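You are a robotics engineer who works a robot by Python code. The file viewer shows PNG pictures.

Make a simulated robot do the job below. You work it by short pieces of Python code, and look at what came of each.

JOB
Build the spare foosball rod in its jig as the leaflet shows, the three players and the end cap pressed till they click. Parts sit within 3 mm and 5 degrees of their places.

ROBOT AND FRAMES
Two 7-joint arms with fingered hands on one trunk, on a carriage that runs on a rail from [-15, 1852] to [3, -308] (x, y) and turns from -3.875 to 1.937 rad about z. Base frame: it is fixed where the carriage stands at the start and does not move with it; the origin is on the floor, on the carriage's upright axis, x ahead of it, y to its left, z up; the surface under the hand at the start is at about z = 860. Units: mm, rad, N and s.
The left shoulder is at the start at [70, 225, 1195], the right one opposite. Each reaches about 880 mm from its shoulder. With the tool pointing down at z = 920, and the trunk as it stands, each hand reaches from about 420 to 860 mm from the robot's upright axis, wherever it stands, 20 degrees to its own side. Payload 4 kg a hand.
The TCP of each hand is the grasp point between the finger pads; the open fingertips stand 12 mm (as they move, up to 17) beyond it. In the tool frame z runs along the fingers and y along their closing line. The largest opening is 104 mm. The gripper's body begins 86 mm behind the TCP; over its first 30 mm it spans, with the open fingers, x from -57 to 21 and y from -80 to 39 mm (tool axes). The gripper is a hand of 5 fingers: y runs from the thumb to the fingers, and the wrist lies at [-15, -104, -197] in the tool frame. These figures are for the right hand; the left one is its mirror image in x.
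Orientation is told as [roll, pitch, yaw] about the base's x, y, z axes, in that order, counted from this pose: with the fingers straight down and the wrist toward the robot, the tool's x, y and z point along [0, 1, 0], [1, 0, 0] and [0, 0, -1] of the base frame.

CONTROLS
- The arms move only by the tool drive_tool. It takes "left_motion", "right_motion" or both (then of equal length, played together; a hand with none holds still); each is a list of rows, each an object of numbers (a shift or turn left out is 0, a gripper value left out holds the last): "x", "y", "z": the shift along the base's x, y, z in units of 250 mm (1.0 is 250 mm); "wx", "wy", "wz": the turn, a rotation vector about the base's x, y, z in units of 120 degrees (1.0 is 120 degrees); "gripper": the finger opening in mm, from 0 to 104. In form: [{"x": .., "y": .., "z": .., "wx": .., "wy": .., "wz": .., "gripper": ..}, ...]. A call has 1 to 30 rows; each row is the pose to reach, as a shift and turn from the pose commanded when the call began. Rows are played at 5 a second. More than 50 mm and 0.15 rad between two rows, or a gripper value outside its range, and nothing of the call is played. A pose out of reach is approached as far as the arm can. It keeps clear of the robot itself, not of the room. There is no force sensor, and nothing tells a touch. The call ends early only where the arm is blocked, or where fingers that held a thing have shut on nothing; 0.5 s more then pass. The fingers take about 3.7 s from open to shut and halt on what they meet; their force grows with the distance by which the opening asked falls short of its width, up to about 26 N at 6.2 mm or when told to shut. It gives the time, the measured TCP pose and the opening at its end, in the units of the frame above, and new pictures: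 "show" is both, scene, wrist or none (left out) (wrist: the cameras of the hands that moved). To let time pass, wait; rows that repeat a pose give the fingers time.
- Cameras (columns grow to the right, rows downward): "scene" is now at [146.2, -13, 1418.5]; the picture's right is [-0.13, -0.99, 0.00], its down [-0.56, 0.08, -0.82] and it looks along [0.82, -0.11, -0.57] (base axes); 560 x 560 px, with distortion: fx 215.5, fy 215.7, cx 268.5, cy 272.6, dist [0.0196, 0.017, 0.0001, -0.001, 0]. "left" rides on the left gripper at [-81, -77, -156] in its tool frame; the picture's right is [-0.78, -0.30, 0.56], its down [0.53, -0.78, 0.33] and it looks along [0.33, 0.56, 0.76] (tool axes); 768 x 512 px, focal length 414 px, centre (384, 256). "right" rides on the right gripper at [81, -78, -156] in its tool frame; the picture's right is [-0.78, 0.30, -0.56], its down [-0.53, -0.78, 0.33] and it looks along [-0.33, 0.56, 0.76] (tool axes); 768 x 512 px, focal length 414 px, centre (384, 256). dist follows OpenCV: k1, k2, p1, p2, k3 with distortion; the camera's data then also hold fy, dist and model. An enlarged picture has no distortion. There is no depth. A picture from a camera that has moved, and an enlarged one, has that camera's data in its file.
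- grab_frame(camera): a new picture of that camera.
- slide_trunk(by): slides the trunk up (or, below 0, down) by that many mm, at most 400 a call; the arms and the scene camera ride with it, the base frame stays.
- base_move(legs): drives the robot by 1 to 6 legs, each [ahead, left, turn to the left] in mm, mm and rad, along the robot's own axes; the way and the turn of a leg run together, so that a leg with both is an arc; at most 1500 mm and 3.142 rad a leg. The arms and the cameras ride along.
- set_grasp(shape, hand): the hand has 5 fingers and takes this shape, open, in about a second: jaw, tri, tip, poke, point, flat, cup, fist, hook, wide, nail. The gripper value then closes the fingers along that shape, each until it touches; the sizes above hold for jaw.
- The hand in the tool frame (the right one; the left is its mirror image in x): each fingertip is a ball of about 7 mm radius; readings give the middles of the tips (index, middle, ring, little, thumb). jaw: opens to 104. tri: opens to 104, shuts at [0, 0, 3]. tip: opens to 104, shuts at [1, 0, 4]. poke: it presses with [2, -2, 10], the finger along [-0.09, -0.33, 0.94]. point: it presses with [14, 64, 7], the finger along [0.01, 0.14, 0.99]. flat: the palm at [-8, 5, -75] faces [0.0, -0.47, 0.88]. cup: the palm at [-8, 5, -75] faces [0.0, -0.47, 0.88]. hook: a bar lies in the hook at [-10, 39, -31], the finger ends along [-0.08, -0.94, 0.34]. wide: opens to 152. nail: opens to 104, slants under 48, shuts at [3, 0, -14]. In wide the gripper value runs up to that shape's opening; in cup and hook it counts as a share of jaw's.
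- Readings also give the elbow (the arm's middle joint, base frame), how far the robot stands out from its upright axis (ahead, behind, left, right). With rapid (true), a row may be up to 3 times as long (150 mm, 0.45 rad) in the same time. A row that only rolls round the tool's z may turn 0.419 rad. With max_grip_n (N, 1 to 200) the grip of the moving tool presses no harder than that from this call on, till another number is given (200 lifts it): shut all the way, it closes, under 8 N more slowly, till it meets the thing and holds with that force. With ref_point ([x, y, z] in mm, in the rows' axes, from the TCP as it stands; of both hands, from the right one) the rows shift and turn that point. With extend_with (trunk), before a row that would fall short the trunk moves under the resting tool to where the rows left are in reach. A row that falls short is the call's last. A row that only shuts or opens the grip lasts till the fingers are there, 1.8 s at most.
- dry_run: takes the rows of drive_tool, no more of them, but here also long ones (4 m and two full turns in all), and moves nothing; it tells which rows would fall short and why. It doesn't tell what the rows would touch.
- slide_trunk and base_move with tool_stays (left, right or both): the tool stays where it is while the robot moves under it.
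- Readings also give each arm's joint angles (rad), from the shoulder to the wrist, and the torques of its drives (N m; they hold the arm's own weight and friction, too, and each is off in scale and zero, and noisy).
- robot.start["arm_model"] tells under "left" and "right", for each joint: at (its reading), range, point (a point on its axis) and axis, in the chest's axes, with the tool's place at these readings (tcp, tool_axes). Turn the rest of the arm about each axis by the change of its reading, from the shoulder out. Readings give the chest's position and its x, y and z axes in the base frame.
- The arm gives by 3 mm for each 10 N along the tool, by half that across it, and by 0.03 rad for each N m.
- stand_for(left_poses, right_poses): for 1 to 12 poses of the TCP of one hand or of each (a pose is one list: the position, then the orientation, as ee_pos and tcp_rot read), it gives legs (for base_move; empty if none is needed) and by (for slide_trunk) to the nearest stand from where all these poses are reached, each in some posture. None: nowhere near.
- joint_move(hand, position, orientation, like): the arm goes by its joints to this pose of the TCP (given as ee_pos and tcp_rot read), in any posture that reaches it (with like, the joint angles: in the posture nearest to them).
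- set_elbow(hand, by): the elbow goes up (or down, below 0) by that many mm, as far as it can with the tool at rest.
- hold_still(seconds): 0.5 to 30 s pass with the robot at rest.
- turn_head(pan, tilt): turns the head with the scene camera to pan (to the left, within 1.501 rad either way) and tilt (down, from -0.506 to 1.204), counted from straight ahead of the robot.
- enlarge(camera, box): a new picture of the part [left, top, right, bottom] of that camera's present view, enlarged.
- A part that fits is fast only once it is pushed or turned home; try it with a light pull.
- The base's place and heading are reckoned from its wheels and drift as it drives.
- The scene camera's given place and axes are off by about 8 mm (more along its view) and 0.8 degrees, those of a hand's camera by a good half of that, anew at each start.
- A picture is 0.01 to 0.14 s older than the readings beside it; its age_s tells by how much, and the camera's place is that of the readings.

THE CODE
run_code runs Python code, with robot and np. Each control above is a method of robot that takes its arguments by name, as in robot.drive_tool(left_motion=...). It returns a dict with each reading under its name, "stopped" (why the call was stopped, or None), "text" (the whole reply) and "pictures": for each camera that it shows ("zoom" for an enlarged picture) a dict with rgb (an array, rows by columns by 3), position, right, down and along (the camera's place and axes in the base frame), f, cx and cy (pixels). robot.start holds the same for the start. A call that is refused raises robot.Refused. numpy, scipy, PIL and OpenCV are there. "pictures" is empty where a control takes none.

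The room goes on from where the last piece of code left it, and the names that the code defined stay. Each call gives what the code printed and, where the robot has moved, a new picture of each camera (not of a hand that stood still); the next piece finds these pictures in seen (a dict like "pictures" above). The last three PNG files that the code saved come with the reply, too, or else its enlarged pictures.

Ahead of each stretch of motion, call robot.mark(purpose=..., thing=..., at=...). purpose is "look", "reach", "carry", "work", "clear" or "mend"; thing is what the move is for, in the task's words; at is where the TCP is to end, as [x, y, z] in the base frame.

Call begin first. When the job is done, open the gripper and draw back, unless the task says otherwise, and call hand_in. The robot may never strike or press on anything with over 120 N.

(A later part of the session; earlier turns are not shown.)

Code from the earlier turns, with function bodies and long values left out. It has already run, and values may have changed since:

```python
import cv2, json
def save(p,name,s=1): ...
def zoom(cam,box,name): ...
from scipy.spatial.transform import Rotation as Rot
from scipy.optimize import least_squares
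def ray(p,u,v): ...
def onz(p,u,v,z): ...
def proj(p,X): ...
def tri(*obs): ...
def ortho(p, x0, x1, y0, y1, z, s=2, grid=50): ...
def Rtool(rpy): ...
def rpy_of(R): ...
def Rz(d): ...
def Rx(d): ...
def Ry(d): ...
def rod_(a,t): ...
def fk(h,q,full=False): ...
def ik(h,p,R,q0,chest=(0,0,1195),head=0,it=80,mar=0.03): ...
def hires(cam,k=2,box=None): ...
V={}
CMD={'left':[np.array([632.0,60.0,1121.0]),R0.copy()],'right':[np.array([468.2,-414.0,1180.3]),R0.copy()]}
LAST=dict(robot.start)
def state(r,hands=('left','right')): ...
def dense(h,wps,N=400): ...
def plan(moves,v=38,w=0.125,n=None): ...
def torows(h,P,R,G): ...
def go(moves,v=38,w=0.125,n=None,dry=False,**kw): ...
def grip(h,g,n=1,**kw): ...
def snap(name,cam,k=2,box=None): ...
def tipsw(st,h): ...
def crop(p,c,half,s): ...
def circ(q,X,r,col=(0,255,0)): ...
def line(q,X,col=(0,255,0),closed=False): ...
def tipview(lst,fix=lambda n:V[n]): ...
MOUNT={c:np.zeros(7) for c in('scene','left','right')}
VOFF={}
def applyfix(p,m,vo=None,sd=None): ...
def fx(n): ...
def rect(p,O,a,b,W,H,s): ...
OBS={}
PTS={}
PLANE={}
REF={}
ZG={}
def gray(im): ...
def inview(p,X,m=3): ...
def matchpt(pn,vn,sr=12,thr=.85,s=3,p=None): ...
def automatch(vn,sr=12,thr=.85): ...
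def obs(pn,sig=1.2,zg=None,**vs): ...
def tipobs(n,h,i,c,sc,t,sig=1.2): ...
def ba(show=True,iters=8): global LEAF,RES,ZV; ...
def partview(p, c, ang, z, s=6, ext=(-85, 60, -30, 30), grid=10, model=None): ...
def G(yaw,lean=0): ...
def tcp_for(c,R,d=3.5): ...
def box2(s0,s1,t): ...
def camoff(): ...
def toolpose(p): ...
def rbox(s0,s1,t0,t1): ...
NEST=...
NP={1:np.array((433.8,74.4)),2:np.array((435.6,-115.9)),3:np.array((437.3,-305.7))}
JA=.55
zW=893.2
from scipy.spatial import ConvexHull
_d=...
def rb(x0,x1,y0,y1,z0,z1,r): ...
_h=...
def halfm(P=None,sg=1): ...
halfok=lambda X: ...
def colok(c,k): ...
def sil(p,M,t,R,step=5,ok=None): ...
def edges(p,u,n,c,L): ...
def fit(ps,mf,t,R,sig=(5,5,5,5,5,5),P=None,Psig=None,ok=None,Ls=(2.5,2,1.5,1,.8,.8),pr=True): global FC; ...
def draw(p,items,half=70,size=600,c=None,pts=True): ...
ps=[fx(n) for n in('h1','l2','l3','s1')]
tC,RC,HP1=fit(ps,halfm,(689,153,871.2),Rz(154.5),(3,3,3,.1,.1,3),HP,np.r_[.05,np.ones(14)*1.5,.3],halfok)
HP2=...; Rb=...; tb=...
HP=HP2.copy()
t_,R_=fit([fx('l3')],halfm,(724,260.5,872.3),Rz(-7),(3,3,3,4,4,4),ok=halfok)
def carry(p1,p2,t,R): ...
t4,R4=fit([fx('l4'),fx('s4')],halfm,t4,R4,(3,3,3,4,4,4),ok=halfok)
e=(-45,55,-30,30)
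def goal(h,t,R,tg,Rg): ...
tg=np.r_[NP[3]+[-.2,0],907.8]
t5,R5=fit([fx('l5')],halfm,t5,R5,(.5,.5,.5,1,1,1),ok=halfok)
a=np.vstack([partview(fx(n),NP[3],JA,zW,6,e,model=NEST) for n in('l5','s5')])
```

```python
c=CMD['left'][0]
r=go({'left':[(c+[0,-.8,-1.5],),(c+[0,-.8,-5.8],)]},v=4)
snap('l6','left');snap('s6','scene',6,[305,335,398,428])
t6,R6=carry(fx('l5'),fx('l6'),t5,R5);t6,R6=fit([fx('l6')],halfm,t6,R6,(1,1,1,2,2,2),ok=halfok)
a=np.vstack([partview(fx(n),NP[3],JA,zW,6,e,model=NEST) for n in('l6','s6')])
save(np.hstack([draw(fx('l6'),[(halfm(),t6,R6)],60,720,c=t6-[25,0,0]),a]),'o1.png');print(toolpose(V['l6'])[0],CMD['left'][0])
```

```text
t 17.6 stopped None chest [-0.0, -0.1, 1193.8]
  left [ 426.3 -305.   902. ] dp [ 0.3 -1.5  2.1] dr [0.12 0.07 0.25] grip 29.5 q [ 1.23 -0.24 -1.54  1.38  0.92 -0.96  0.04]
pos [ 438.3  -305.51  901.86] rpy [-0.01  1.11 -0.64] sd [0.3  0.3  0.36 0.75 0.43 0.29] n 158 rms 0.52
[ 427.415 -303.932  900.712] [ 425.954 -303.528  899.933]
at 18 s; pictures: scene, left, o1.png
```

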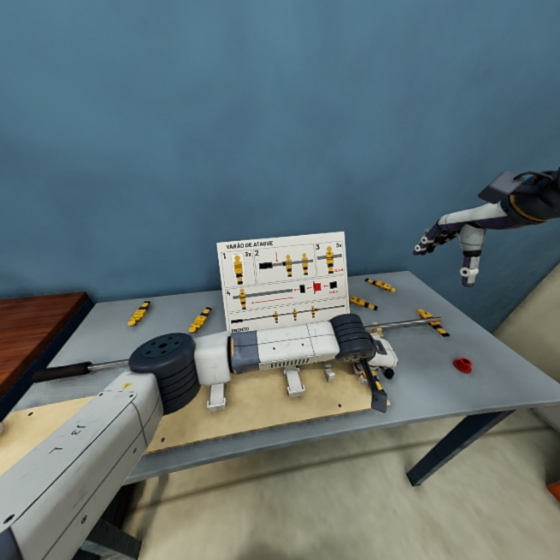

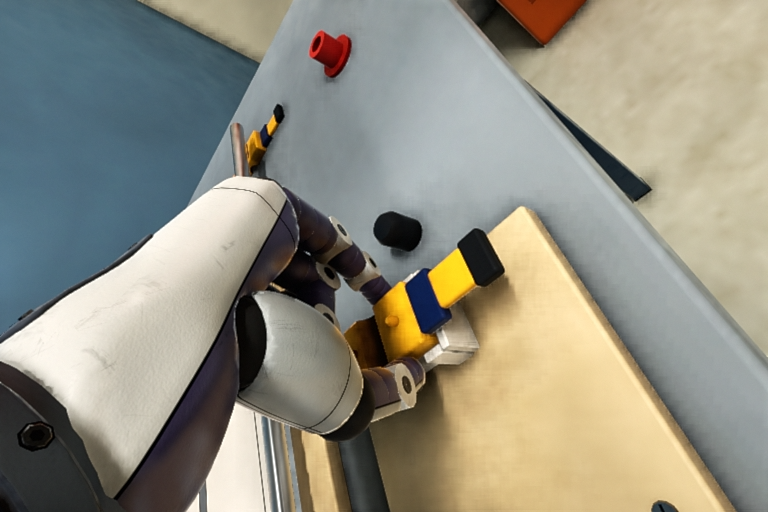

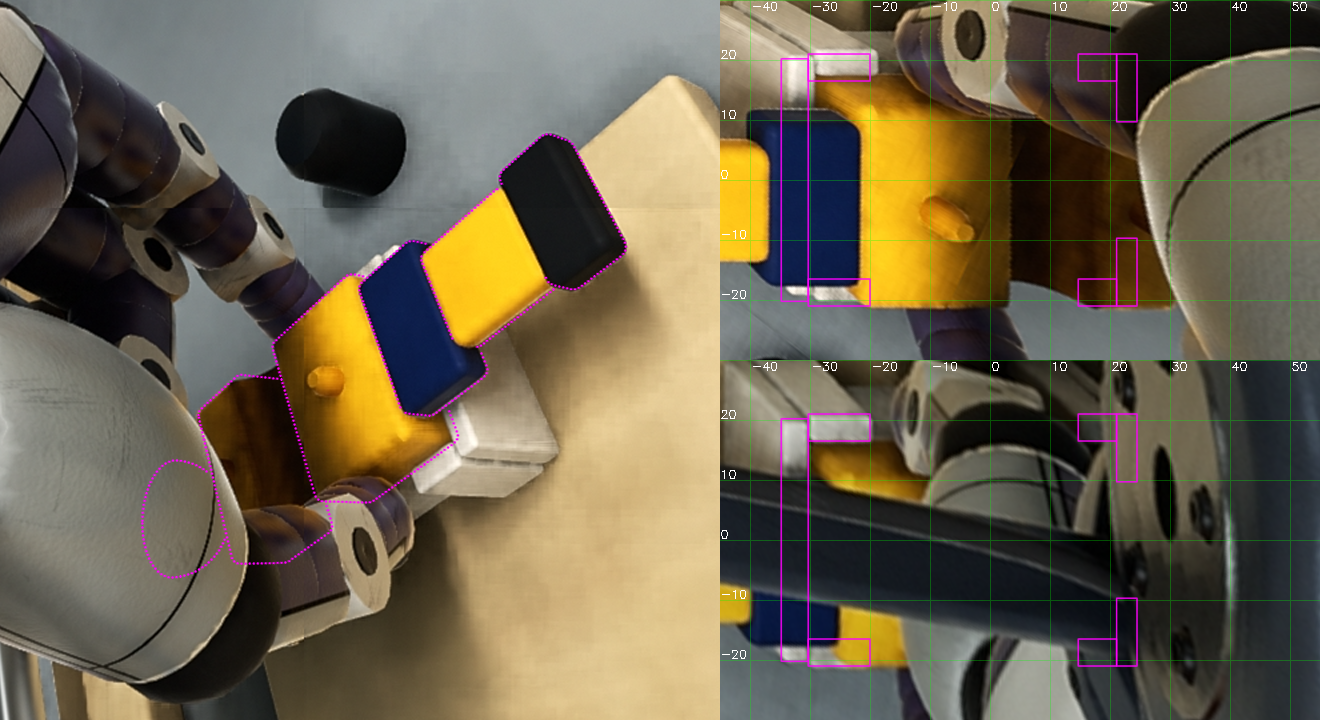

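```python
def intool(n,u,v,x):
    p=applyfix(V[n],MOUNT[V[n]['cam']]);t,R=toolpose(V[n]);o,d=ray(p,u,v);o=R.T@(o-t);d=R.T@d;return (o+d*(x-o[0])/d[0]).round(1)
print('mid PIP',intool('l2',651,520,3),'mid DIP',intool('l2',681,624,2),'ring DIP',intool('l2',577,578,18),'idx PIP',intool('l2',672,437,-12),'idx DIP',intool('l2',732,497,-9))
RCg=G(64.8,27);cC=tC-11*RC[:,0]-0.8*RCg[:,1];cC[2]=867.8;tCg=tcp_for(cC,RCg);print(tCg)
c=CMD['left'][0]
robot.mark(purpose='clear',thing='first back half of a player',at=(c+[5,45,60]).tolist())
grip('left',48)
r=go({'left':[(c+[0,0,30],),(c+[5,45,60],G(-82,-8))]},v=25)
robot.mark(purpose='reach',thing='second back half of a player',at=tCg.tolist())
r=robot.slide_trunk(by=70)
for h in CMD: CMD[h][0]=CMD[h][0]+[0,0,70]
state(r)
WP=[((500,-20,1000),G(-25,15)),((640,140,955),G(50,27)),(tCg+[0,0,22],RCg,50)]
go({'left':WP+[(tCg,)]},dry=True)
snap('l7','left');snap('r7','right');snap('s7','scene',4,[200,235,480,460]);save(V['r7'],'o1.png')
```

```text
mid PIP [  3.   32.5 -30. ] mid DIP [  2.    4.  -31.2] ring DIP [ 18.   22.3 -40.9] idx PIP [-12.   43.5 -35.7] idx DIP [ -9.   39.  -11.4]
[697.3   147.52  870.919]
t 19.0 stopped None chest [0.3, -0.3, 1193.8]
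  left [ 425.7 -303.4  899.3] dp [-0.3  0.1 -0.6] dr [0.12 0.19 0.24] grip 48.7 q [ 1.23 -0.24 -1.54  1.37  0.92 -0.96  0.04]
t 20.9 stopped None chest [0.5, -0.4, 1194.0]
  left [ 431.2 -259.5  960.4] dp [ 0.2 -1.   0.5] dr [-0.    0.04 -0.16] grip 48.7 q [ 1.42 -0.12 -1.52  1.5   1.15 -1.01  0.21]
t 22.4 stopped None chest [0.5, 0.5, 1265.4]
  left [ 430.3 -258.4 1029.5] dp [-0.7  0.1 -0.4] dr [-0.    0.04 -0.16] grip 48.7 q [ 1.41 -0.12 -1.52  1.5   1.14 -1.02  0.21]
  right [ 468.7 -413.  1249.9] dp [ 0.5  1.  -0.4] dr [-0.11 -0.06 -0.06] grip 103.5 q [ 0.97  1.26 -0.22  1.96  1.34 -1.78  0.45]
26 rows; every row is in reach
left fingertips at the last pose, as now bent (base frame): [[712.0, 175.0, 867.0], [669.0, 156.0, 909.0], [652.0, 161.0, 908.0], [639.0, 166.0, 910.0], [685.0, 118.0, 868.0]]
at 22 s; pictures: scene, right, left, o1.png
```

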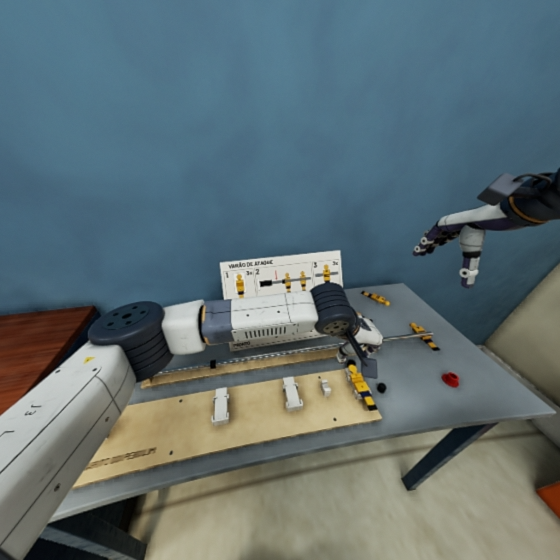

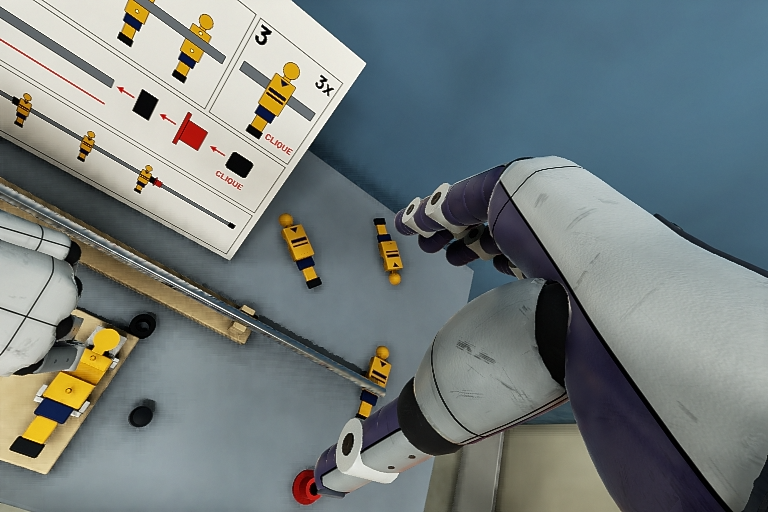

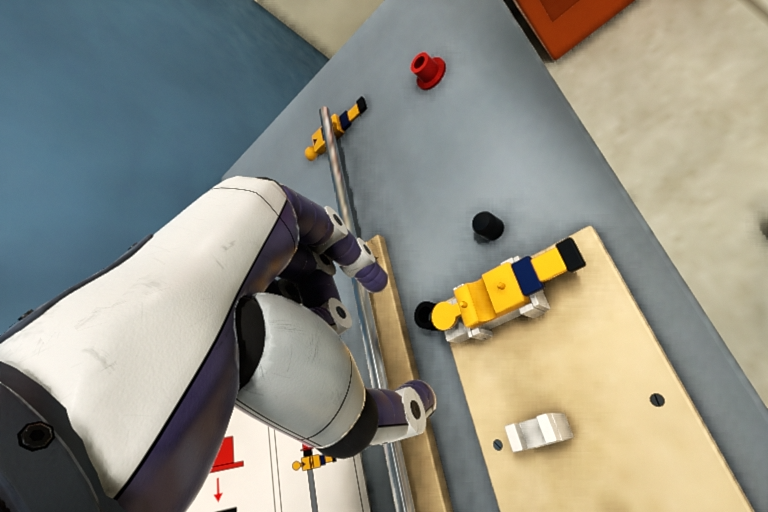

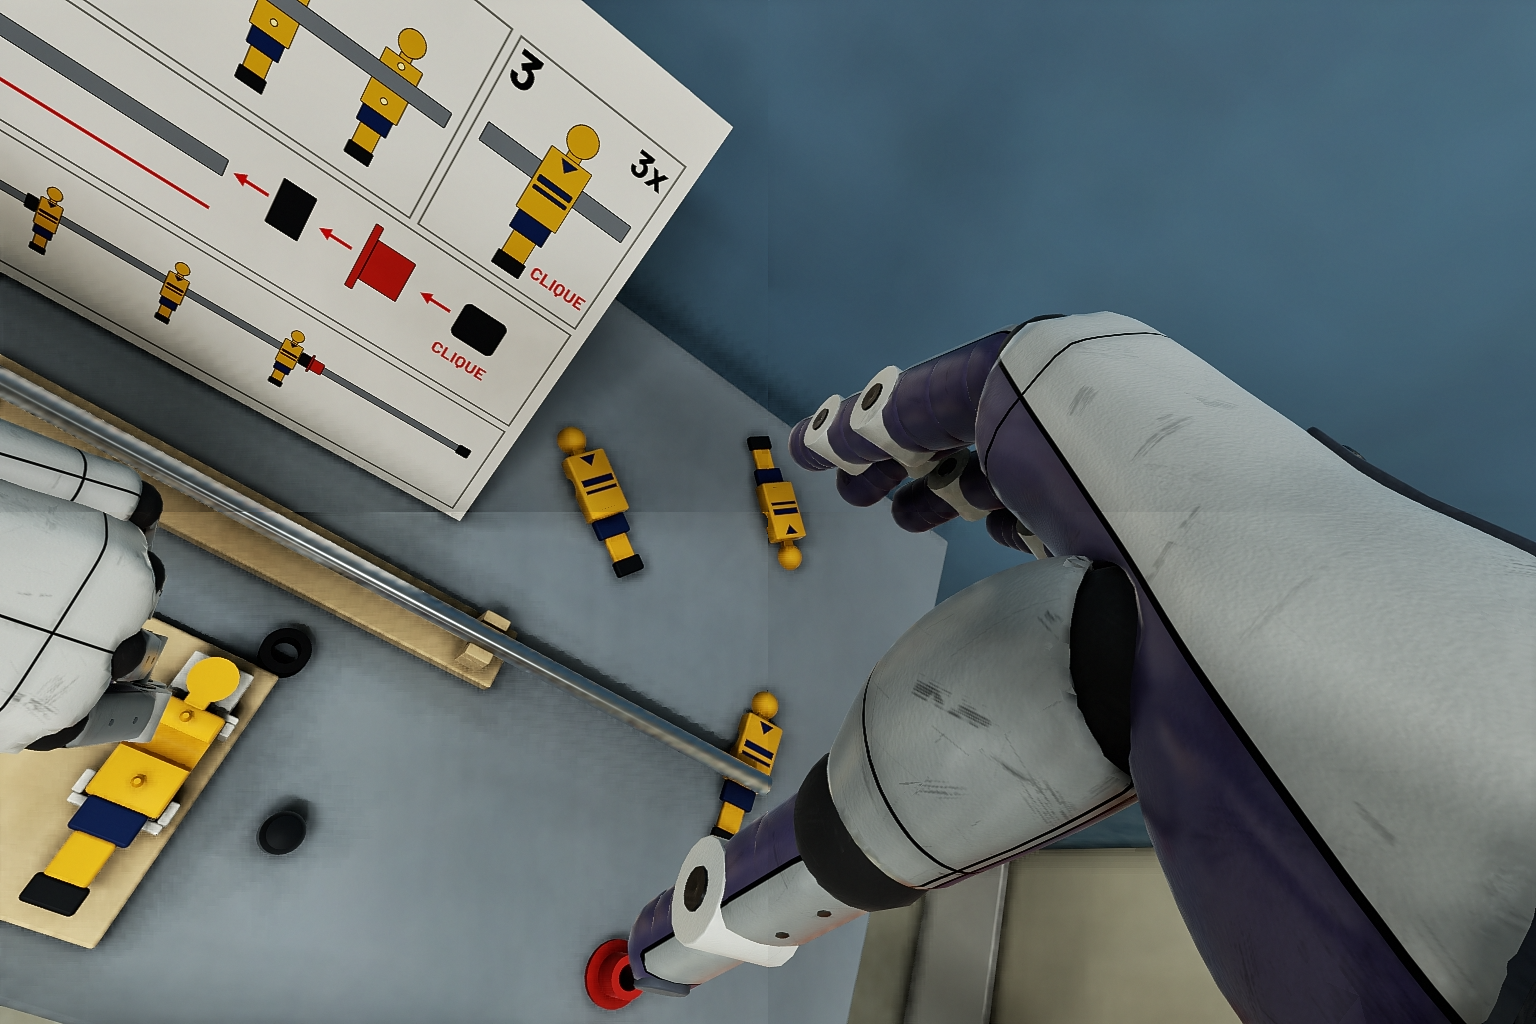

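```python
def autoscrew(vn,sr=10):
    p=fx(vn);got=[]
    for q in [k for k in PTS if k.startswith('scr')]:
        X=PTS[q]
        if not inview(p,X+np.array([[6,6,0],[-6,6,0],[6,-6,0],[-6,-6,0]])):continue
        s=6;im=rect(p,X-[sr+4,sr+4,0],np.array([1.,0,0]),np.array([0,1.,0]),2*sr+8,2*sr+8,s).astype(float);d=im[...,0]-im[...,2];bg=np.median(d)
        if bg<30:continue
        n,lab,st,ce=cv2.connectedComponentsWithStats((d<bg*.45).astype(np.uint8))
        for i in range(1,n):
            if 38<st[i,4]/s/s<66 and abs(st[i,2]-st[i,3])<s*1.0 and st[i,2]<10*s:
                Y=X+np.r_[(ce[i]+.5)/s-sr-4,0];OBS[vn,q]=(*proj(p,Y),.6*p['f']/850);got.append(q)
    return got
for q,uv in dict(scr0=(144,732),scr1=(633,855)).items(): PTS[q]=onz(fx('s1'),*uv,ZV['board']);ZG[q]='board'
ps=fx('s1');ex,ey=np.array([1.,0,0]),np.array([0,1.,0])
for i,uv in enumerate([(240,900),(300,889),(360,878),(420,868),(480,857),(545,845)]):
    X=onz(ps,*uv,ZV['board']);n='T%d'%i;PTS[n]=X;PLANE[n]=(ex,ey,11);REF[n]='s1';OBS['s1',n]=(*proj(ps,X),.5);ZG[n]='board'
def auto(*ns):
    for n in ns: print(n,automatch(n,6,.9),autoscrew(n))
auto('s0','s1','s2','s4','l1','l4','l5','l7','r7','s7')
obs('brdc',2,r7=(94,948),l7=(1180,450));obs('cr2n',r7=(478,654));obs('cr2f',r7=(496,620));obs('ringtop',r7=(284,652));obs('beartop',l7=(838,126))
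ba()
print({k:v.round(1) for k,v in PTS.items() if k[0]!='L'})
H3=fit([fx('l7'),fx('r7')],halfm,np.r_[NP[3],902.4],Rz(JA),(3,3,3,4,4,4),ok=halfok)
SPH=np.array([(-86,-86,-167,27),(-50,-90,-175,12),(15,-104,-197,52),(15,-71,-153,40),(15,-40,-110,38),(0,10,-85,24),(35,10,-85,24),(35,-30,-100,24),(-8,22,-72,15),(45,20,-65,13),(11,32,-30,10),(27,28,-33,10),(42,22,-40,10),(-5,-45,-65,19),(0,-42,-25,11),(-4,44,-36,11),(0,32,4,8),(0,-32,3,9)],float)
def leafd(X):
    # distance to the leaflet's slab (with its stand taken as a full prism)
    A,B,_=PLANE['L0'];n=np.cross(A,B);n*=-np.sign(n[0]);O=np.array([LEAF@[1,54/300,(860-1000)/300],54,860.]);up=-B if B[2]<0 else B;D=X-O
    u=D@A*np.sign(-A[1]);v=D@up;w=D@n;du=np.maximum(np.maximum(-u,u-421),0)
    d1=np.sqrt(du**2+np.maximum(np.maximum(-v,v-300),0)**2+np.maximum(np.abs(w+2)-2,0)**2)
    d2=np.sqrt(du**2+np.maximum(w,0)**2+np.maximum(X[...,2]-1020,0)**2+np.maximum(X[...,0]-810,0)**2)
    return np.minimum(d1,d2)
def handpts(h,p,R): return p+(SPH[:,:3]*[1 if h=='left' else -1,1,1])@R.T
def clearance(moves):
    for h,(P,R,_) in plan(moves,n=40).items():
        X=np.array([handpts(h,p,r) for p,r in zip(P,R)]);d=leafd(X)-SPH[:,3];i=np.unravel_index(d.argmin(),d.shape);z=(X[...,2]-SPH[:,3])[:,:-2];j=np.unravel_index(z.argmin(),z.shape)
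        print(h,'leaflet clearance',d.min().round(1),'at step/sphere',i,'lowest non-tip',z.min().round(1),j)
clearance({'left':WP+[(tCg,)]})
```

```text
s0 66 ['scr2', 'scr3', 'scr4', 'scr1']
s1 60 ['scr2', 'scr3', 'scr4', 'scr0', 'scr1']
s2 0 ['scr3', 'scr4']
s4 0 ['scr3', 'scr4']
l1 19 ['scr2']
l4 0 []
l5 0 []
l7 1 ['scr3', 'scr4']
r7 28 []
s7 29 ['scr3', 'scr4']
scene [ 0.3 -2.5 -3.3  3.7  6.9 16.2  0. ] sd [1.3 1.4 1.4 2.4 1.8 1.1 2.2]
left [-0.8 -0.6 -1.7 -1.1 -3.5  5.1 -1. ] sd [0.6 0.5 0.9 1.4 1.7 1.3 2.3]
right [-1.6  2.   8.2 -7.8  1.4  1.4  0.2] sd [0.8 0.9 1.3 2.5 2.3 1.6 2.7]
z {'board': (np.float64(871.5), np.float64(0.9)), 'cr': (np.float64(894.8), np.float64(1.0)), 'peg': (np.float64(875.9), np.float64(0.9))} leaf [692.5 -10.2 173.3] stands {}
  h1 2 med 1.00 off [-0.4 -0.3 -0.2 -0.4  0.3  0.4] {}
  l0 31 med 0.09 off [-0.4 -0.3 -0.2 -0.4  0.3  0.4] {}
  l1 23 med 0.16 off [ 0.6 -0.5 -0.5  0.5 -0.4 -1.8] {}
  l2 4 med 1.16 off [ 0.4 -0.   0.1 -0.6 -0.5 -0.6] {}
  l3 4 med 0.83 off [-1.   0.9  0.4  0.4  0.4  0.6] {}
  l4 4 med 0.39 off [-0.2 -0.1 -0.4 -0.1  0.3  0.5] {}
  l7 5 med 0.36 off [ 0.2  0.2  0.7 -0.3 -0.8  0.8] {}
  n3b 1 med 0.16 off [ 0.5  0.3 -0.6  0.3 -0.3 -0.1] {}
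  r0 28 med 0.12 off [ 0.5  0.3 -0.6  0.3 -0.3 -0.1] {}
  r7 32 med 0.09 off [-0.4 -0.3  0.9 -0.6  0.3 -0.3] {}
  s0 70 med 0.06 off [ 0.1 -0.  -0.1 -0.2  0.1  0.2] {}
  s1 80 med 0.12 off [ 0.1  0.  -0.2 -0.3  0.1 -0.1] {}
  s1L 60 med 0.15 off [ 0.1  0.  -0.2 -0.3  0.1 -0.1] {}
  s2 2 med 0.40 off [ 0.1  0.  -0.2 -0.3  0.1 -0.1] {}
  s4 3 med 0.48 off [ 0.  -0.   0.  -0.2  0.   0.1] {}
  s7 31 med 0.09 off [-0.  -0.1 -0.  -0.1  0.3  0. ] {'L18': [-0.1, 5.0], 'L20': [-0.0, 4.7]}
{'scr2': array([473.7, 184.8, 871.5]), 'scr3': array([ 476.9, -210.5,  871.5]), 'brdc': array([ 353. , -330.5,  871.5]), 'cr1n': array([541.1, 285. , 894.8]), 'cr1f': array([564.6, 286.2, 894.8]), 'cr2n': array([ 546.5, -414.3,  894.8]), 'cr2f': array([ 570. , -414.3,  894.8]), 'headC': array([657.4, 167.5, 871.6]), 'ringtop': array([ 503. , -324.7,  879.2]), 'captop': array([ 423.4, -373.7,  880.1]), 'pegC1': array([705. , 144.4, 875.9]), 'pegC2': array([675.4, 158.3, 875.9]), 'scr4': array([ 366.8, -211.4,  871.5]), 'beartop': array([ 422.6, -587.9,  882.7]), 'n3g': array([ 412. , -286.5,  893. ]), 'scr0': array([471.3, 485.5, 871.5]), 'scr1': array([363.5, 183.8, 871.5]), 'T0': array([373.7, 379.8, 871.5]), 'T1': array([374.1, 351.6, 871.5]), 'T2': array([374.5, 323. , 871.5]), 'T3': array([374.4, 293.8, 871.5]), 'T4': array([374.8, 264.3, 871.5]), 'T5': array([375.3, 231.8, 871.5])}
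pos [ 437.19 -305.56  903.39] rpy [-0.89  0.52 -0.06] sd [0.09 0.1  0.2  0.91 0.25 0.09] n 395 rms 0.56
left leaflet clearance 28.9 at step/sphere (np.int64(39), np.int64(0)) lowest non-tip 877.5 (np.int64(39), np.int64(12))
at 22 s; pictures: none, as the robot has not moved
```

```python
r=go({'left':WP});print(r['left_elbow'])
snap('l8','left');snap('s8','scene',4,[100,235,480,460]);auto('l8','s8')
t_,R_=fit([fx('l8')],halfm,tC,RC,(3,3,.3,.1,.1,3),ok=halfok);print(toolpose(V['l8'])[0]-CMD['left'][0])
save(draw(fx('l8'),[(halfm(),t_,R_)],70,700,c=t_-20*R_[:,0]),'o1.png')
```

```text
t 27.8 stopped None chest [0.3, -0.4, 1263.6]
  left [696.8 146.6 895. ] dp [-0.5 -0.9  2.1] dr [0.05 0.12 0.17] grip 49.6 q [ 0.96  0.37 -1.22  1.33  0.22 -1.47  2.22]
[339.5, 328.0, 1083.1]
l8 0 []
s8 62 ['scr2', 'scr3', 'scr4', 'scr1']
pos [689.54 154.17 872.38] rpy [  0.     0.03 154.95] sd [0.19 0.19 0.29 0.1  0.1  0.2 ] n 93 rms 0.45
[-0.051  0.075  0.127]
at 28 s; pictures: scene, left, o1.png
```

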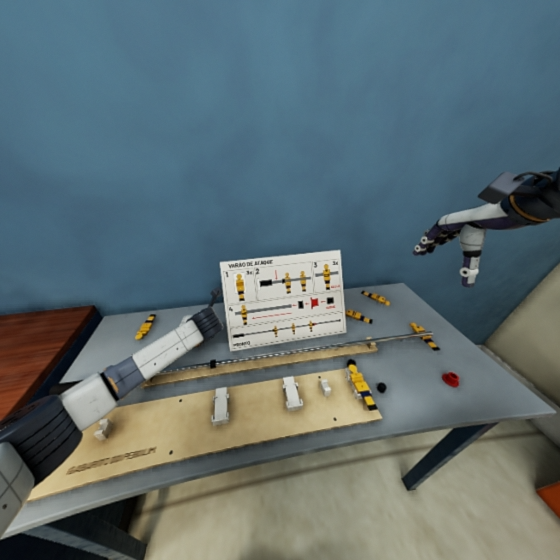

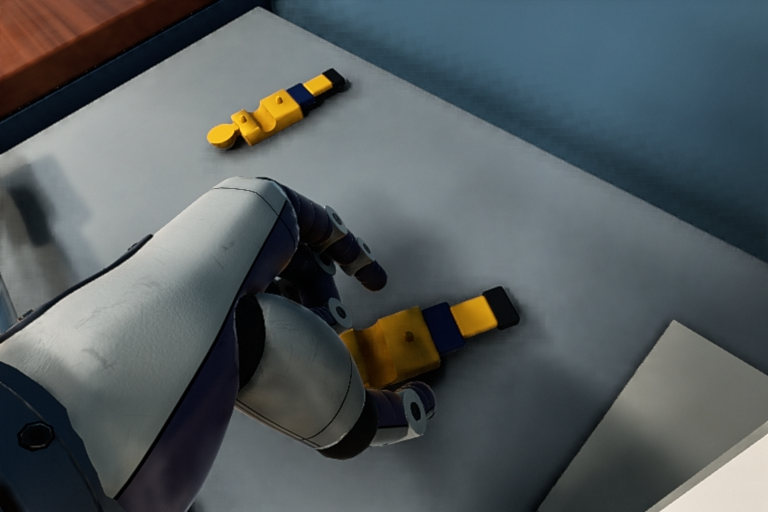

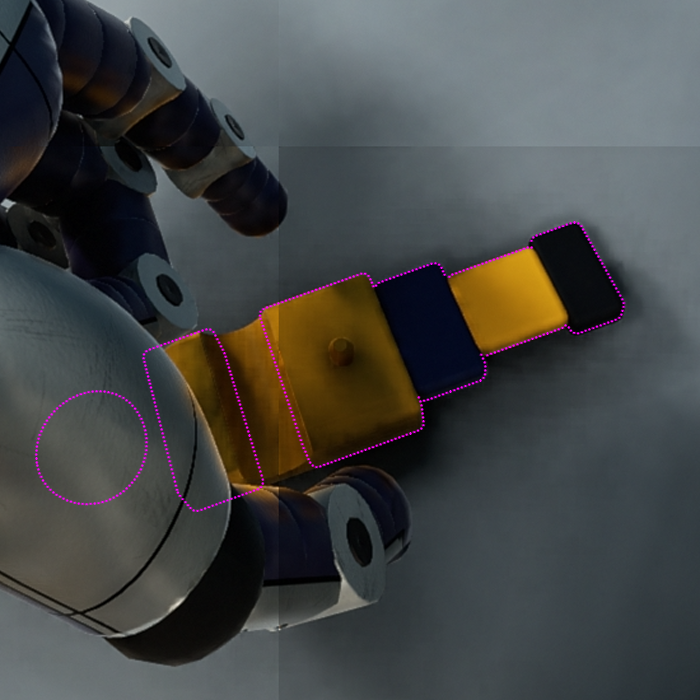

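```python
tCg=tCg+[.2,.6,0]
r=go({'left':[(tCg,RCg,44)]},v=12)
r=grip('left',0);print(r['left_fingertips'])
snap('l9','left')
t9,R9=fit([fx('l9')],halfm,t_,R_,(3,3,1,3,3,3),ok=halfok);print(toolpose(V['l9'])[0]-CMD['left'][0])
tA,RA=fit([fx('s8'),fx('s0'),fx('l8')],halfm,(741,362,872.4),Rz(171),(6,6,.5,.1,.1,5),ok=halfok,Ls=(6,5,4,3,2,1.5,1,1))
save(np.hstack([draw(fx('l9'),[(halfm(),t9,R9)],70,600,c=t9-20*R9[:,0]),draw(fx('l8'),[(halfm(),tA,RA)],80,600),draw(fx('s8'),[(halfm(),tA,RA)],80,600)]),'o1.png')
```

```text
t 28.9 stopped None chest [-0.5, -1.2, 1263.4]
  left [697.9 148.3 872.4] dp [0.4 0.2 1.5] dr [0.01 0.01 0.  ] grip 44.9 q [ 0.94  0.35 -1.22  1.28  0.2  -1.42  2.23]
t 30.7 stopped None chest [-0.2, -1.4, 1263.3]
  left [698.  147.9 872.2] dp [ 0.5 -0.2  1.3] dr [-0.02  0.09  0.06] grip 27.4 q [ 0.94  0.35 -1.22  1.28  0.2  -1.42  2.23]
[[-0.4, 19.3, 3.7], [9.0, -4.3, -52.2], [25.0, -7.8, -60.8], [36.3, -7.5, -65.9], [-1.4, -21.8, 2.9]]
pos [690.11 151.7  872.42] rpy [  0.16   0.01 154.08] sd [0.32 0.38 0.9  1.8  0.97 0.41] n 86 rms 0.36
[1.613 0.031 0.096]
pos [750.94 368.28 873.13] rpy [  0.02   0.01 170.73] sd [0.49 0.5  0.35 0.1  0.1  0.31] n 166 rms 1.14
at 31 s; pictures: scene, left, o1.png
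```

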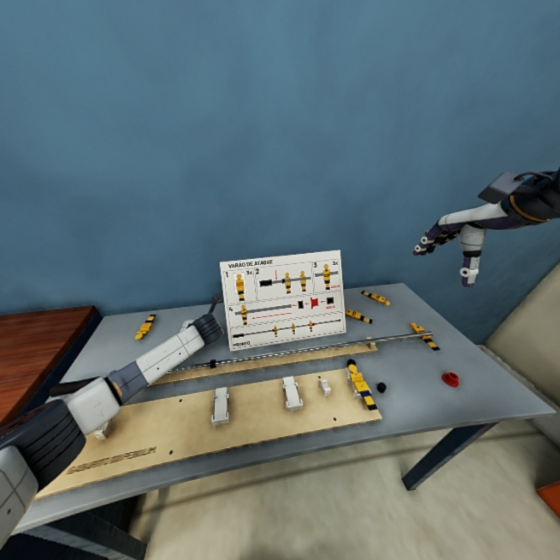

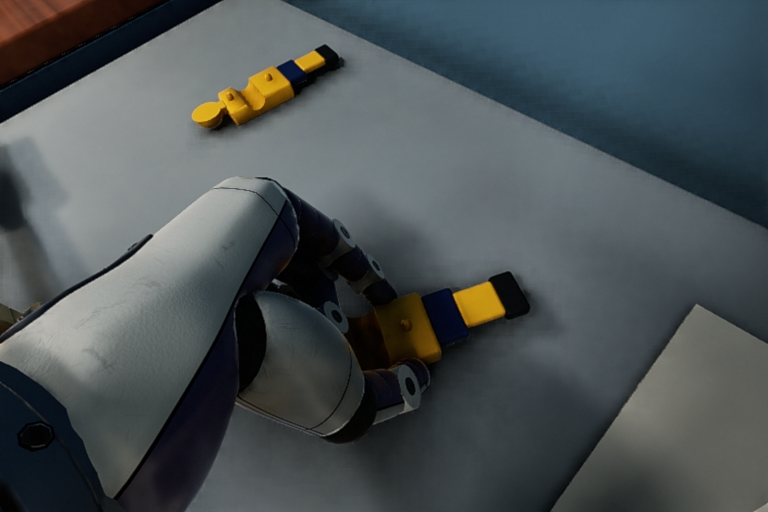

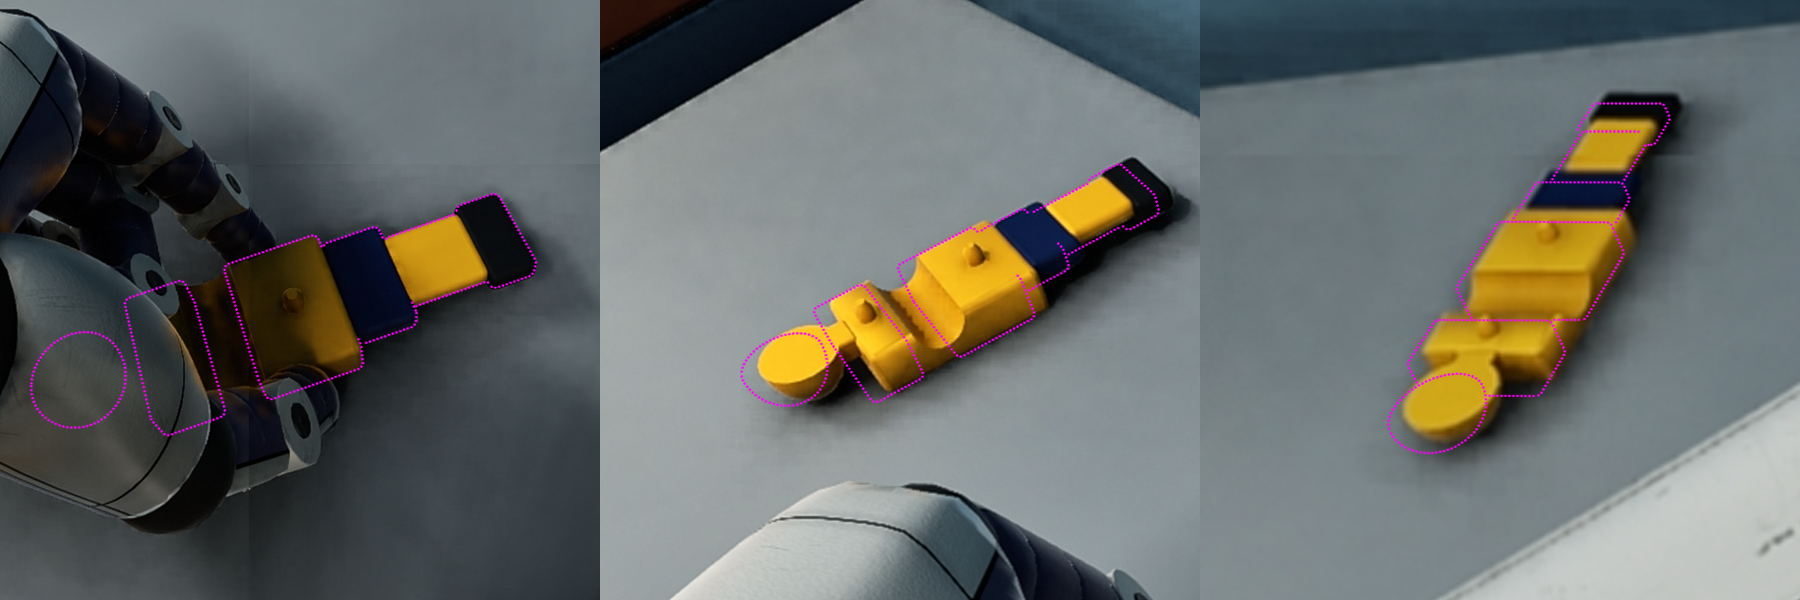

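```python
tA,RA=fit([fx('s8'),fx('s0'),fx('l8')],halfm,(756,367.5,872.4),Rz(171),(6,6,.5,.1,.1,5),ok=halfok,Ls=(3,2,1.5,1,1))
tg,Rg=goal('left',t9-[.8,0,0],Rz(154.2),np.r_[NP[2]+[-.2,0],913],Rz(JA));print(tg)
W=[(tCg+[-12,3,50],),((600,125,965),G(35,27)),((450,-60,960),G(-65,27)),(tg,Rg)]
clearance({'left':W});go({'left':W},dry=True)
robot.mark(purpose='carry',thing='second back half of a player',at=(tg-[0,0,10]).tolist())
r=go({'left':W})
snap('l10','left');snap('s10','scene',6,[200,345,390,438]);auto('l10','s10')
t_,R_=carry(fx('l9'),fx('l10'),t9,R9);t_,R_=fit([fx('l10')],halfm,t_,R_,(2,2,2,3,3,3),ok=halfok)
a=np.vstack([partview(fx(n),NP[2],JA,zW,6,e,model=NEST) for n in('l10','s10')])
save(np.hstack([draw(fx('l10'),[(halfm(),t_,R_)],60,720,c=t_-[25,0,0]),a]),'o1.png');print(toolpose(V['l10'])[0]-CMD['left'][0])
save(draw(fx('s10'),[(halfm(),t_,R_)],70,720,c=t_-[20,0,0]),'o2.png')
```

```text
pos [755.18 366.71 873.46] rpy [  0.01  -0.05 171.01] sd [0.16 0.27 0.2  0.1  0.09 0.21] n 358 rms 0.89
[ 426.471 -116.324  911.501]
left leaflet clearance 32.2 at step/sphere (np.int64(0), np.int64(0)) lowest non-tip 883.2 (np.int64(0), np.int64(12))
27 rows; every row is in reach
left fingertips at the last pose, as now bent (base frame): [[424.0, -135.0, 908.0], [458.0, -112.0, 954.0], [476.0, -107.0, 954.0], [488.0, -107.0, 954.0], [424.0, -94.0, 909.0]]
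t 36.5 stopped None chest [0.2, -0.2, 1264.4]
  left [ 425.7 -116.6  910.5] dp [-0.8 -0.3 -1. ] dr [-0.11 -0.07  0.16] grip 27.4 q [ 1.11  0.19 -1.45  1.32  1.84 -1.09 -0.47]
l10 2 []
s10 0 ['scr3', 'scr4']
pos [ 437.7  -115.92  912.04] rpy [ 0.25 -0.61  0.69] sd [0.22 0.56 1.11 1.89 0.81 0.42] n 113 rms 0.5
[ 0.996 -0.194 -0.496]
at 37 s; pictures: scene, left, o1.png, o2.png
```

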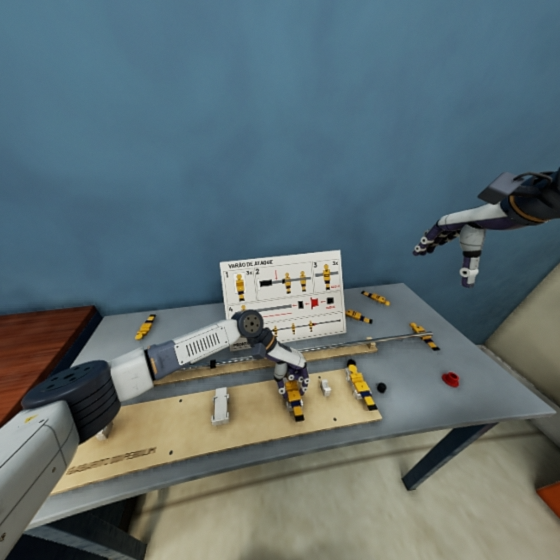

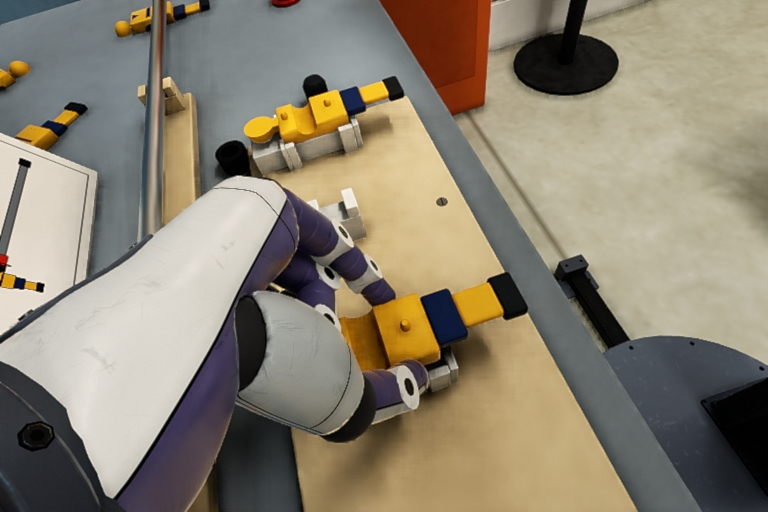

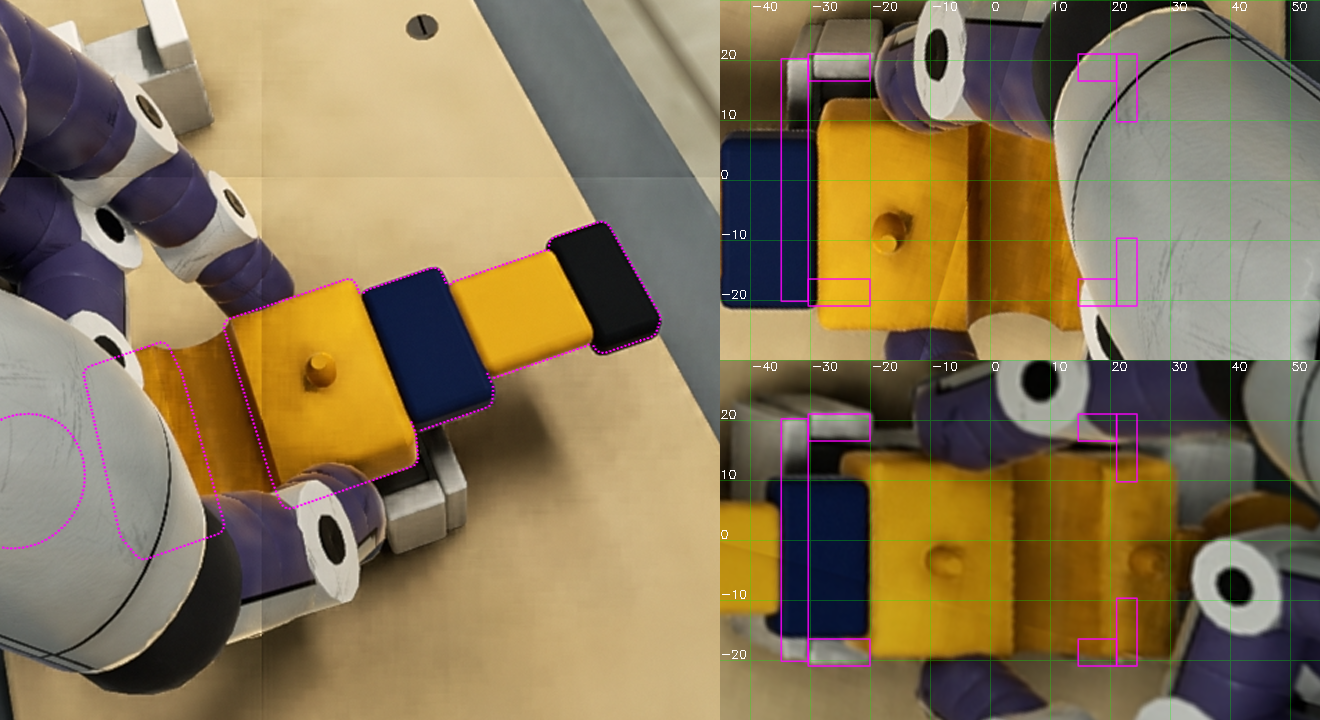

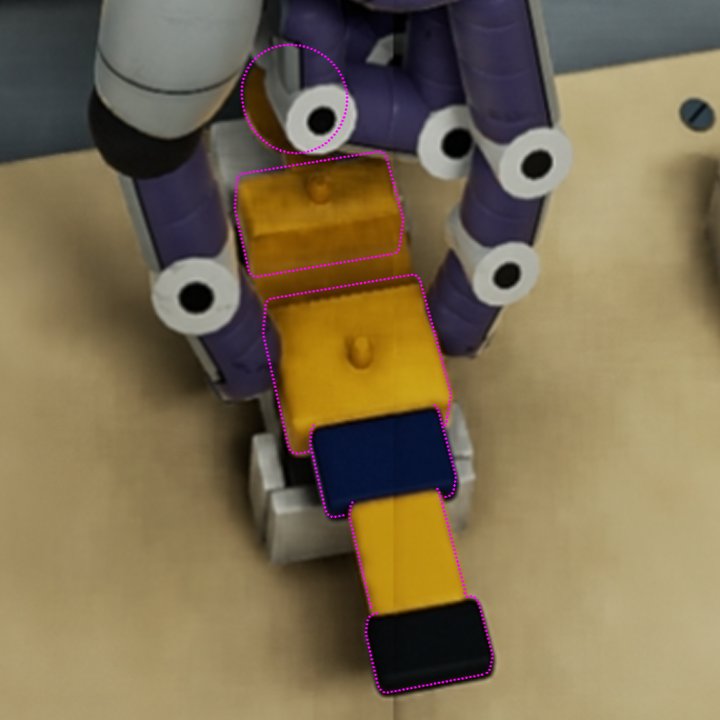

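```python
def shifted(n,d):
    p=fx(n);p['position']=p['position']+np.array(d,float);return p
t10,R10=fit([shifted('l10',(-1.0,-.3,0)),fx('s10')],halfm,t_-[1,.3,0],R_,(2,2,2,1.5,3,3),ok=halfok)
tg,Rg=goal('left',t10,R10,np.r_[NP[2]+[-.2,0],902.6],Rz(JA));print(tg-CMD['left'][0])
if np.abs(tg-CMD['left'][0])[:2].max()<2.5:
    r=go({'left':[(tg+[0,0,5.5],Rg),(tg,Rg)]},v=5)
    snap('l11','left');snap('s11','scene',6,[245,345,338,438])
    t_,R_=carry(fx('l10'),fx('l11'),t_,R_);t_,R_=fit([fx('l11'),fx('s11')],halfm,t_,R_,(2,2,2,3,3,3),ok=halfok)
    a=np.vstack([partview(fx(n),NP[2],JA,zW,6,e,model=NEST) for n in('l11','s11')])
    save(np.hstack([draw(fx('l11'),[(halfm(),t_,R_)],60,720,c=t_-[25,0,0]),a]),'o1.png');print(toolpose(V['l11'])[0]-CMD['left'][0])
```

```text
pos [ 436.83 -116.03  912.06] rpy [ 0.01 -0.23  0.63] sd [0.09 0.15 0.36 0.88 0.38 0.14] n 284 rms 0.56
[-1.434  0.149 -9.418]
t 37.8 stopped None chest [-0.0, -0.1, 1264.4]
  left [ 424.2 -115.3  903. ] dp [-0.8  0.9  0.9] dr [-0.04 -0.24 -0.17] grip 27.4 q [ 1.09  0.19 -1.46  1.31  1.83 -1.09 -0.49]
pos [ 434.9  -115.8   903.59] rpy [-1.13 -0.24  0.34] sd [0.09 0.18 0.43 1.23 0.43 0.15] n 278 rms 0.62
[-0.488 -0.818 -0.089]
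at 38 s; pictures: scene, left, o1.png
```

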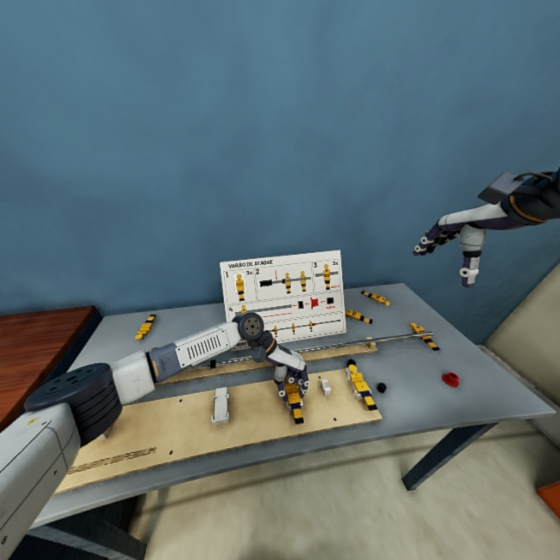

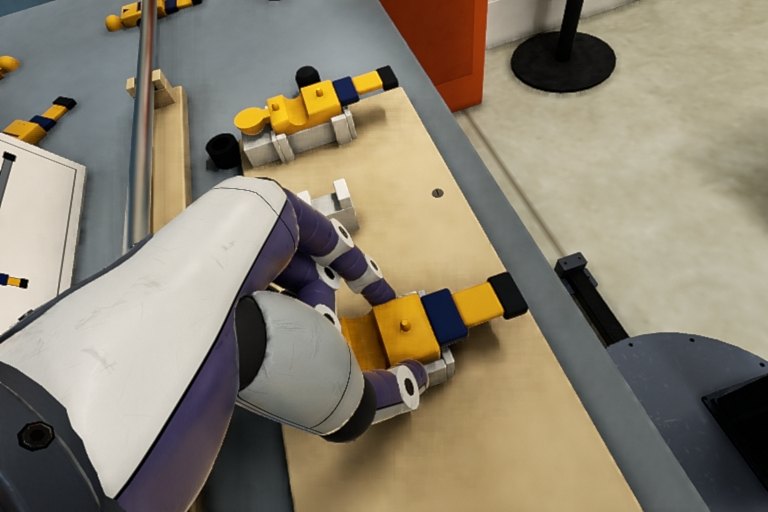

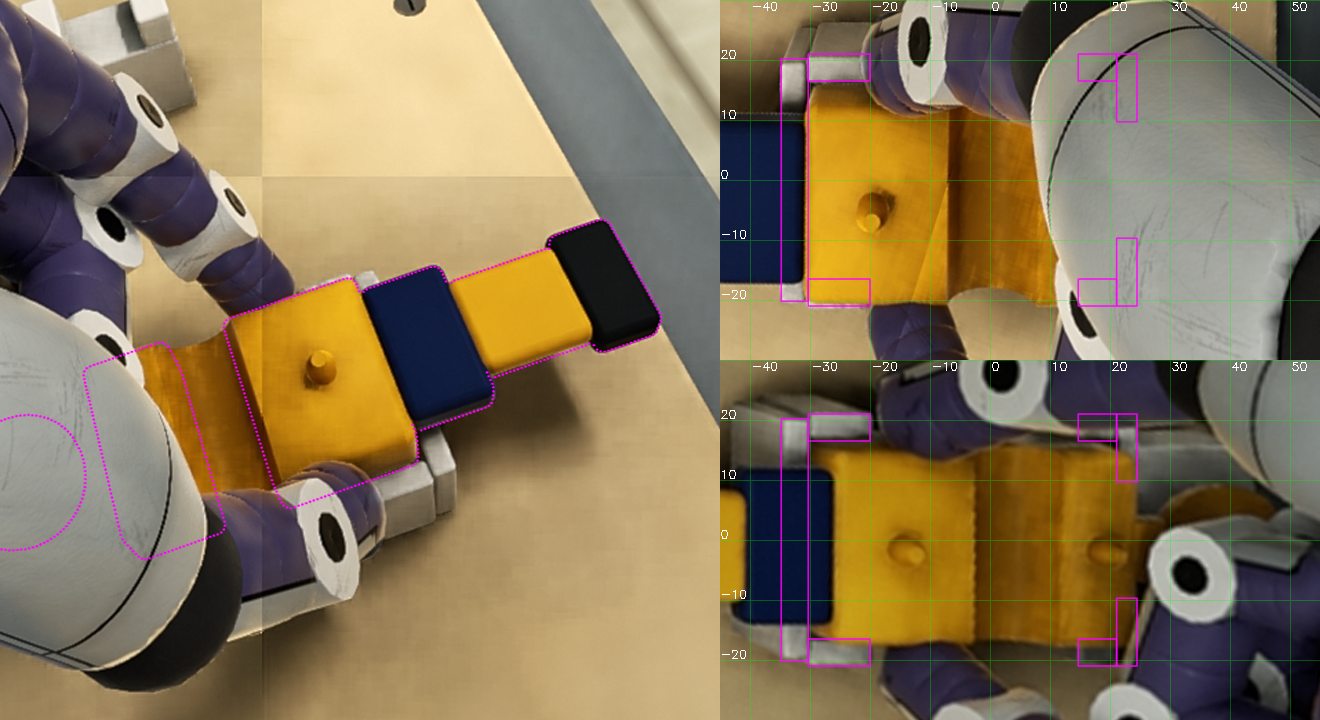

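```python
RAg=G(81,27);cA=tA-11*RA[:,0];cA[2]=867.8;tAg=tcp_for(cA,RAg);c=CMD['left'][0]
W=[(c+[0,0,40],),((500,40,975),G(-40,27)),((690,320,955),G(65,27)),(tAg+[0,0,22],RAg,50)]
clearance({'left':W+[(tAg,)]});d=go({'left':W+[(tAg,)]},dry=True)
robot.mark(purpose='clear',thing='second back half of a player',at=(c+[0,0,40]).tolist())
grip('left',50)
if 'every row is in reach' in d['text']:
    robot.mark(purpose='reach',thing='third back half of a player',at=tAg.tolist())
    r=go({'left':W});print(r['left_elbow'])
    snap('l12','left');snap('s12','scene',4,[0,235,480,480]);auto('l12','s12')
    t_,R_=fit([fx('l12')],halfm,np.r_[tA[:2],872.6],RA,(3,3,.3,.1,.1,3),ok=halfok);print(toolpose(V['l12'])[0]-CMD['left'][0])
    save(draw(fx('l12'),[(halfm(),t_,R_)],70,700,c=t_-20*R_[:,0]),'o1.png');save(V['s12'],'o2.png')
```

```text
left leaflet clearance 93.5 at step/sphere (np.int64(16), np.int64(16)) lowest non-tip 877.5 (np.int64(39), np.int64(12))
33 rows; every row is in reach
left fingertips at the last pose, as now bent (base frame): [[770.0, 384.0, 868.0], [730.0, 369.0, 919.0], [712.0, 369.0, 918.0], [699.0, 370.0, 917.0], [762.0, 343.0, 868.0]]
t 39.4 stopped None chest [0.1, -0.1, 1264.4]
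  left [ 424.2 -115.4  902.7] dp [-0.8  0.8  0.6] dr [-0.04 -0.24 -0.17] grip 50.2 q [ 1.09  0.19 -1.46  1.31  1.83 -1.09 -0.49]
t 46.8 stopped None chest [0.1, 0.0, 1263.9]
  left [764.1 362.9 893.1] dp [-0.4 -2.3  0.2] dr [-0.22  0.11  0.02] grip 50.2 q [ 1.09  0.49 -1.21  0.88  0.38 -1.2   2.15]
[345.8, 366.1, 1127.2]
l12 0 []
s12 66 ['scr2', 'scr3', 'scr4', 'scr0', 'scr1']
pos [754.55 366.19 872.6 ] rpy [  0.01  -0.06 170.72] sd [0.2  0.22 0.29 0.1  0.1  0.22] n 74 rms 0.31
[-0.301 -1.139 -2.328]
at 47 s; pictures: scene, left, o1.png, o2.png
```

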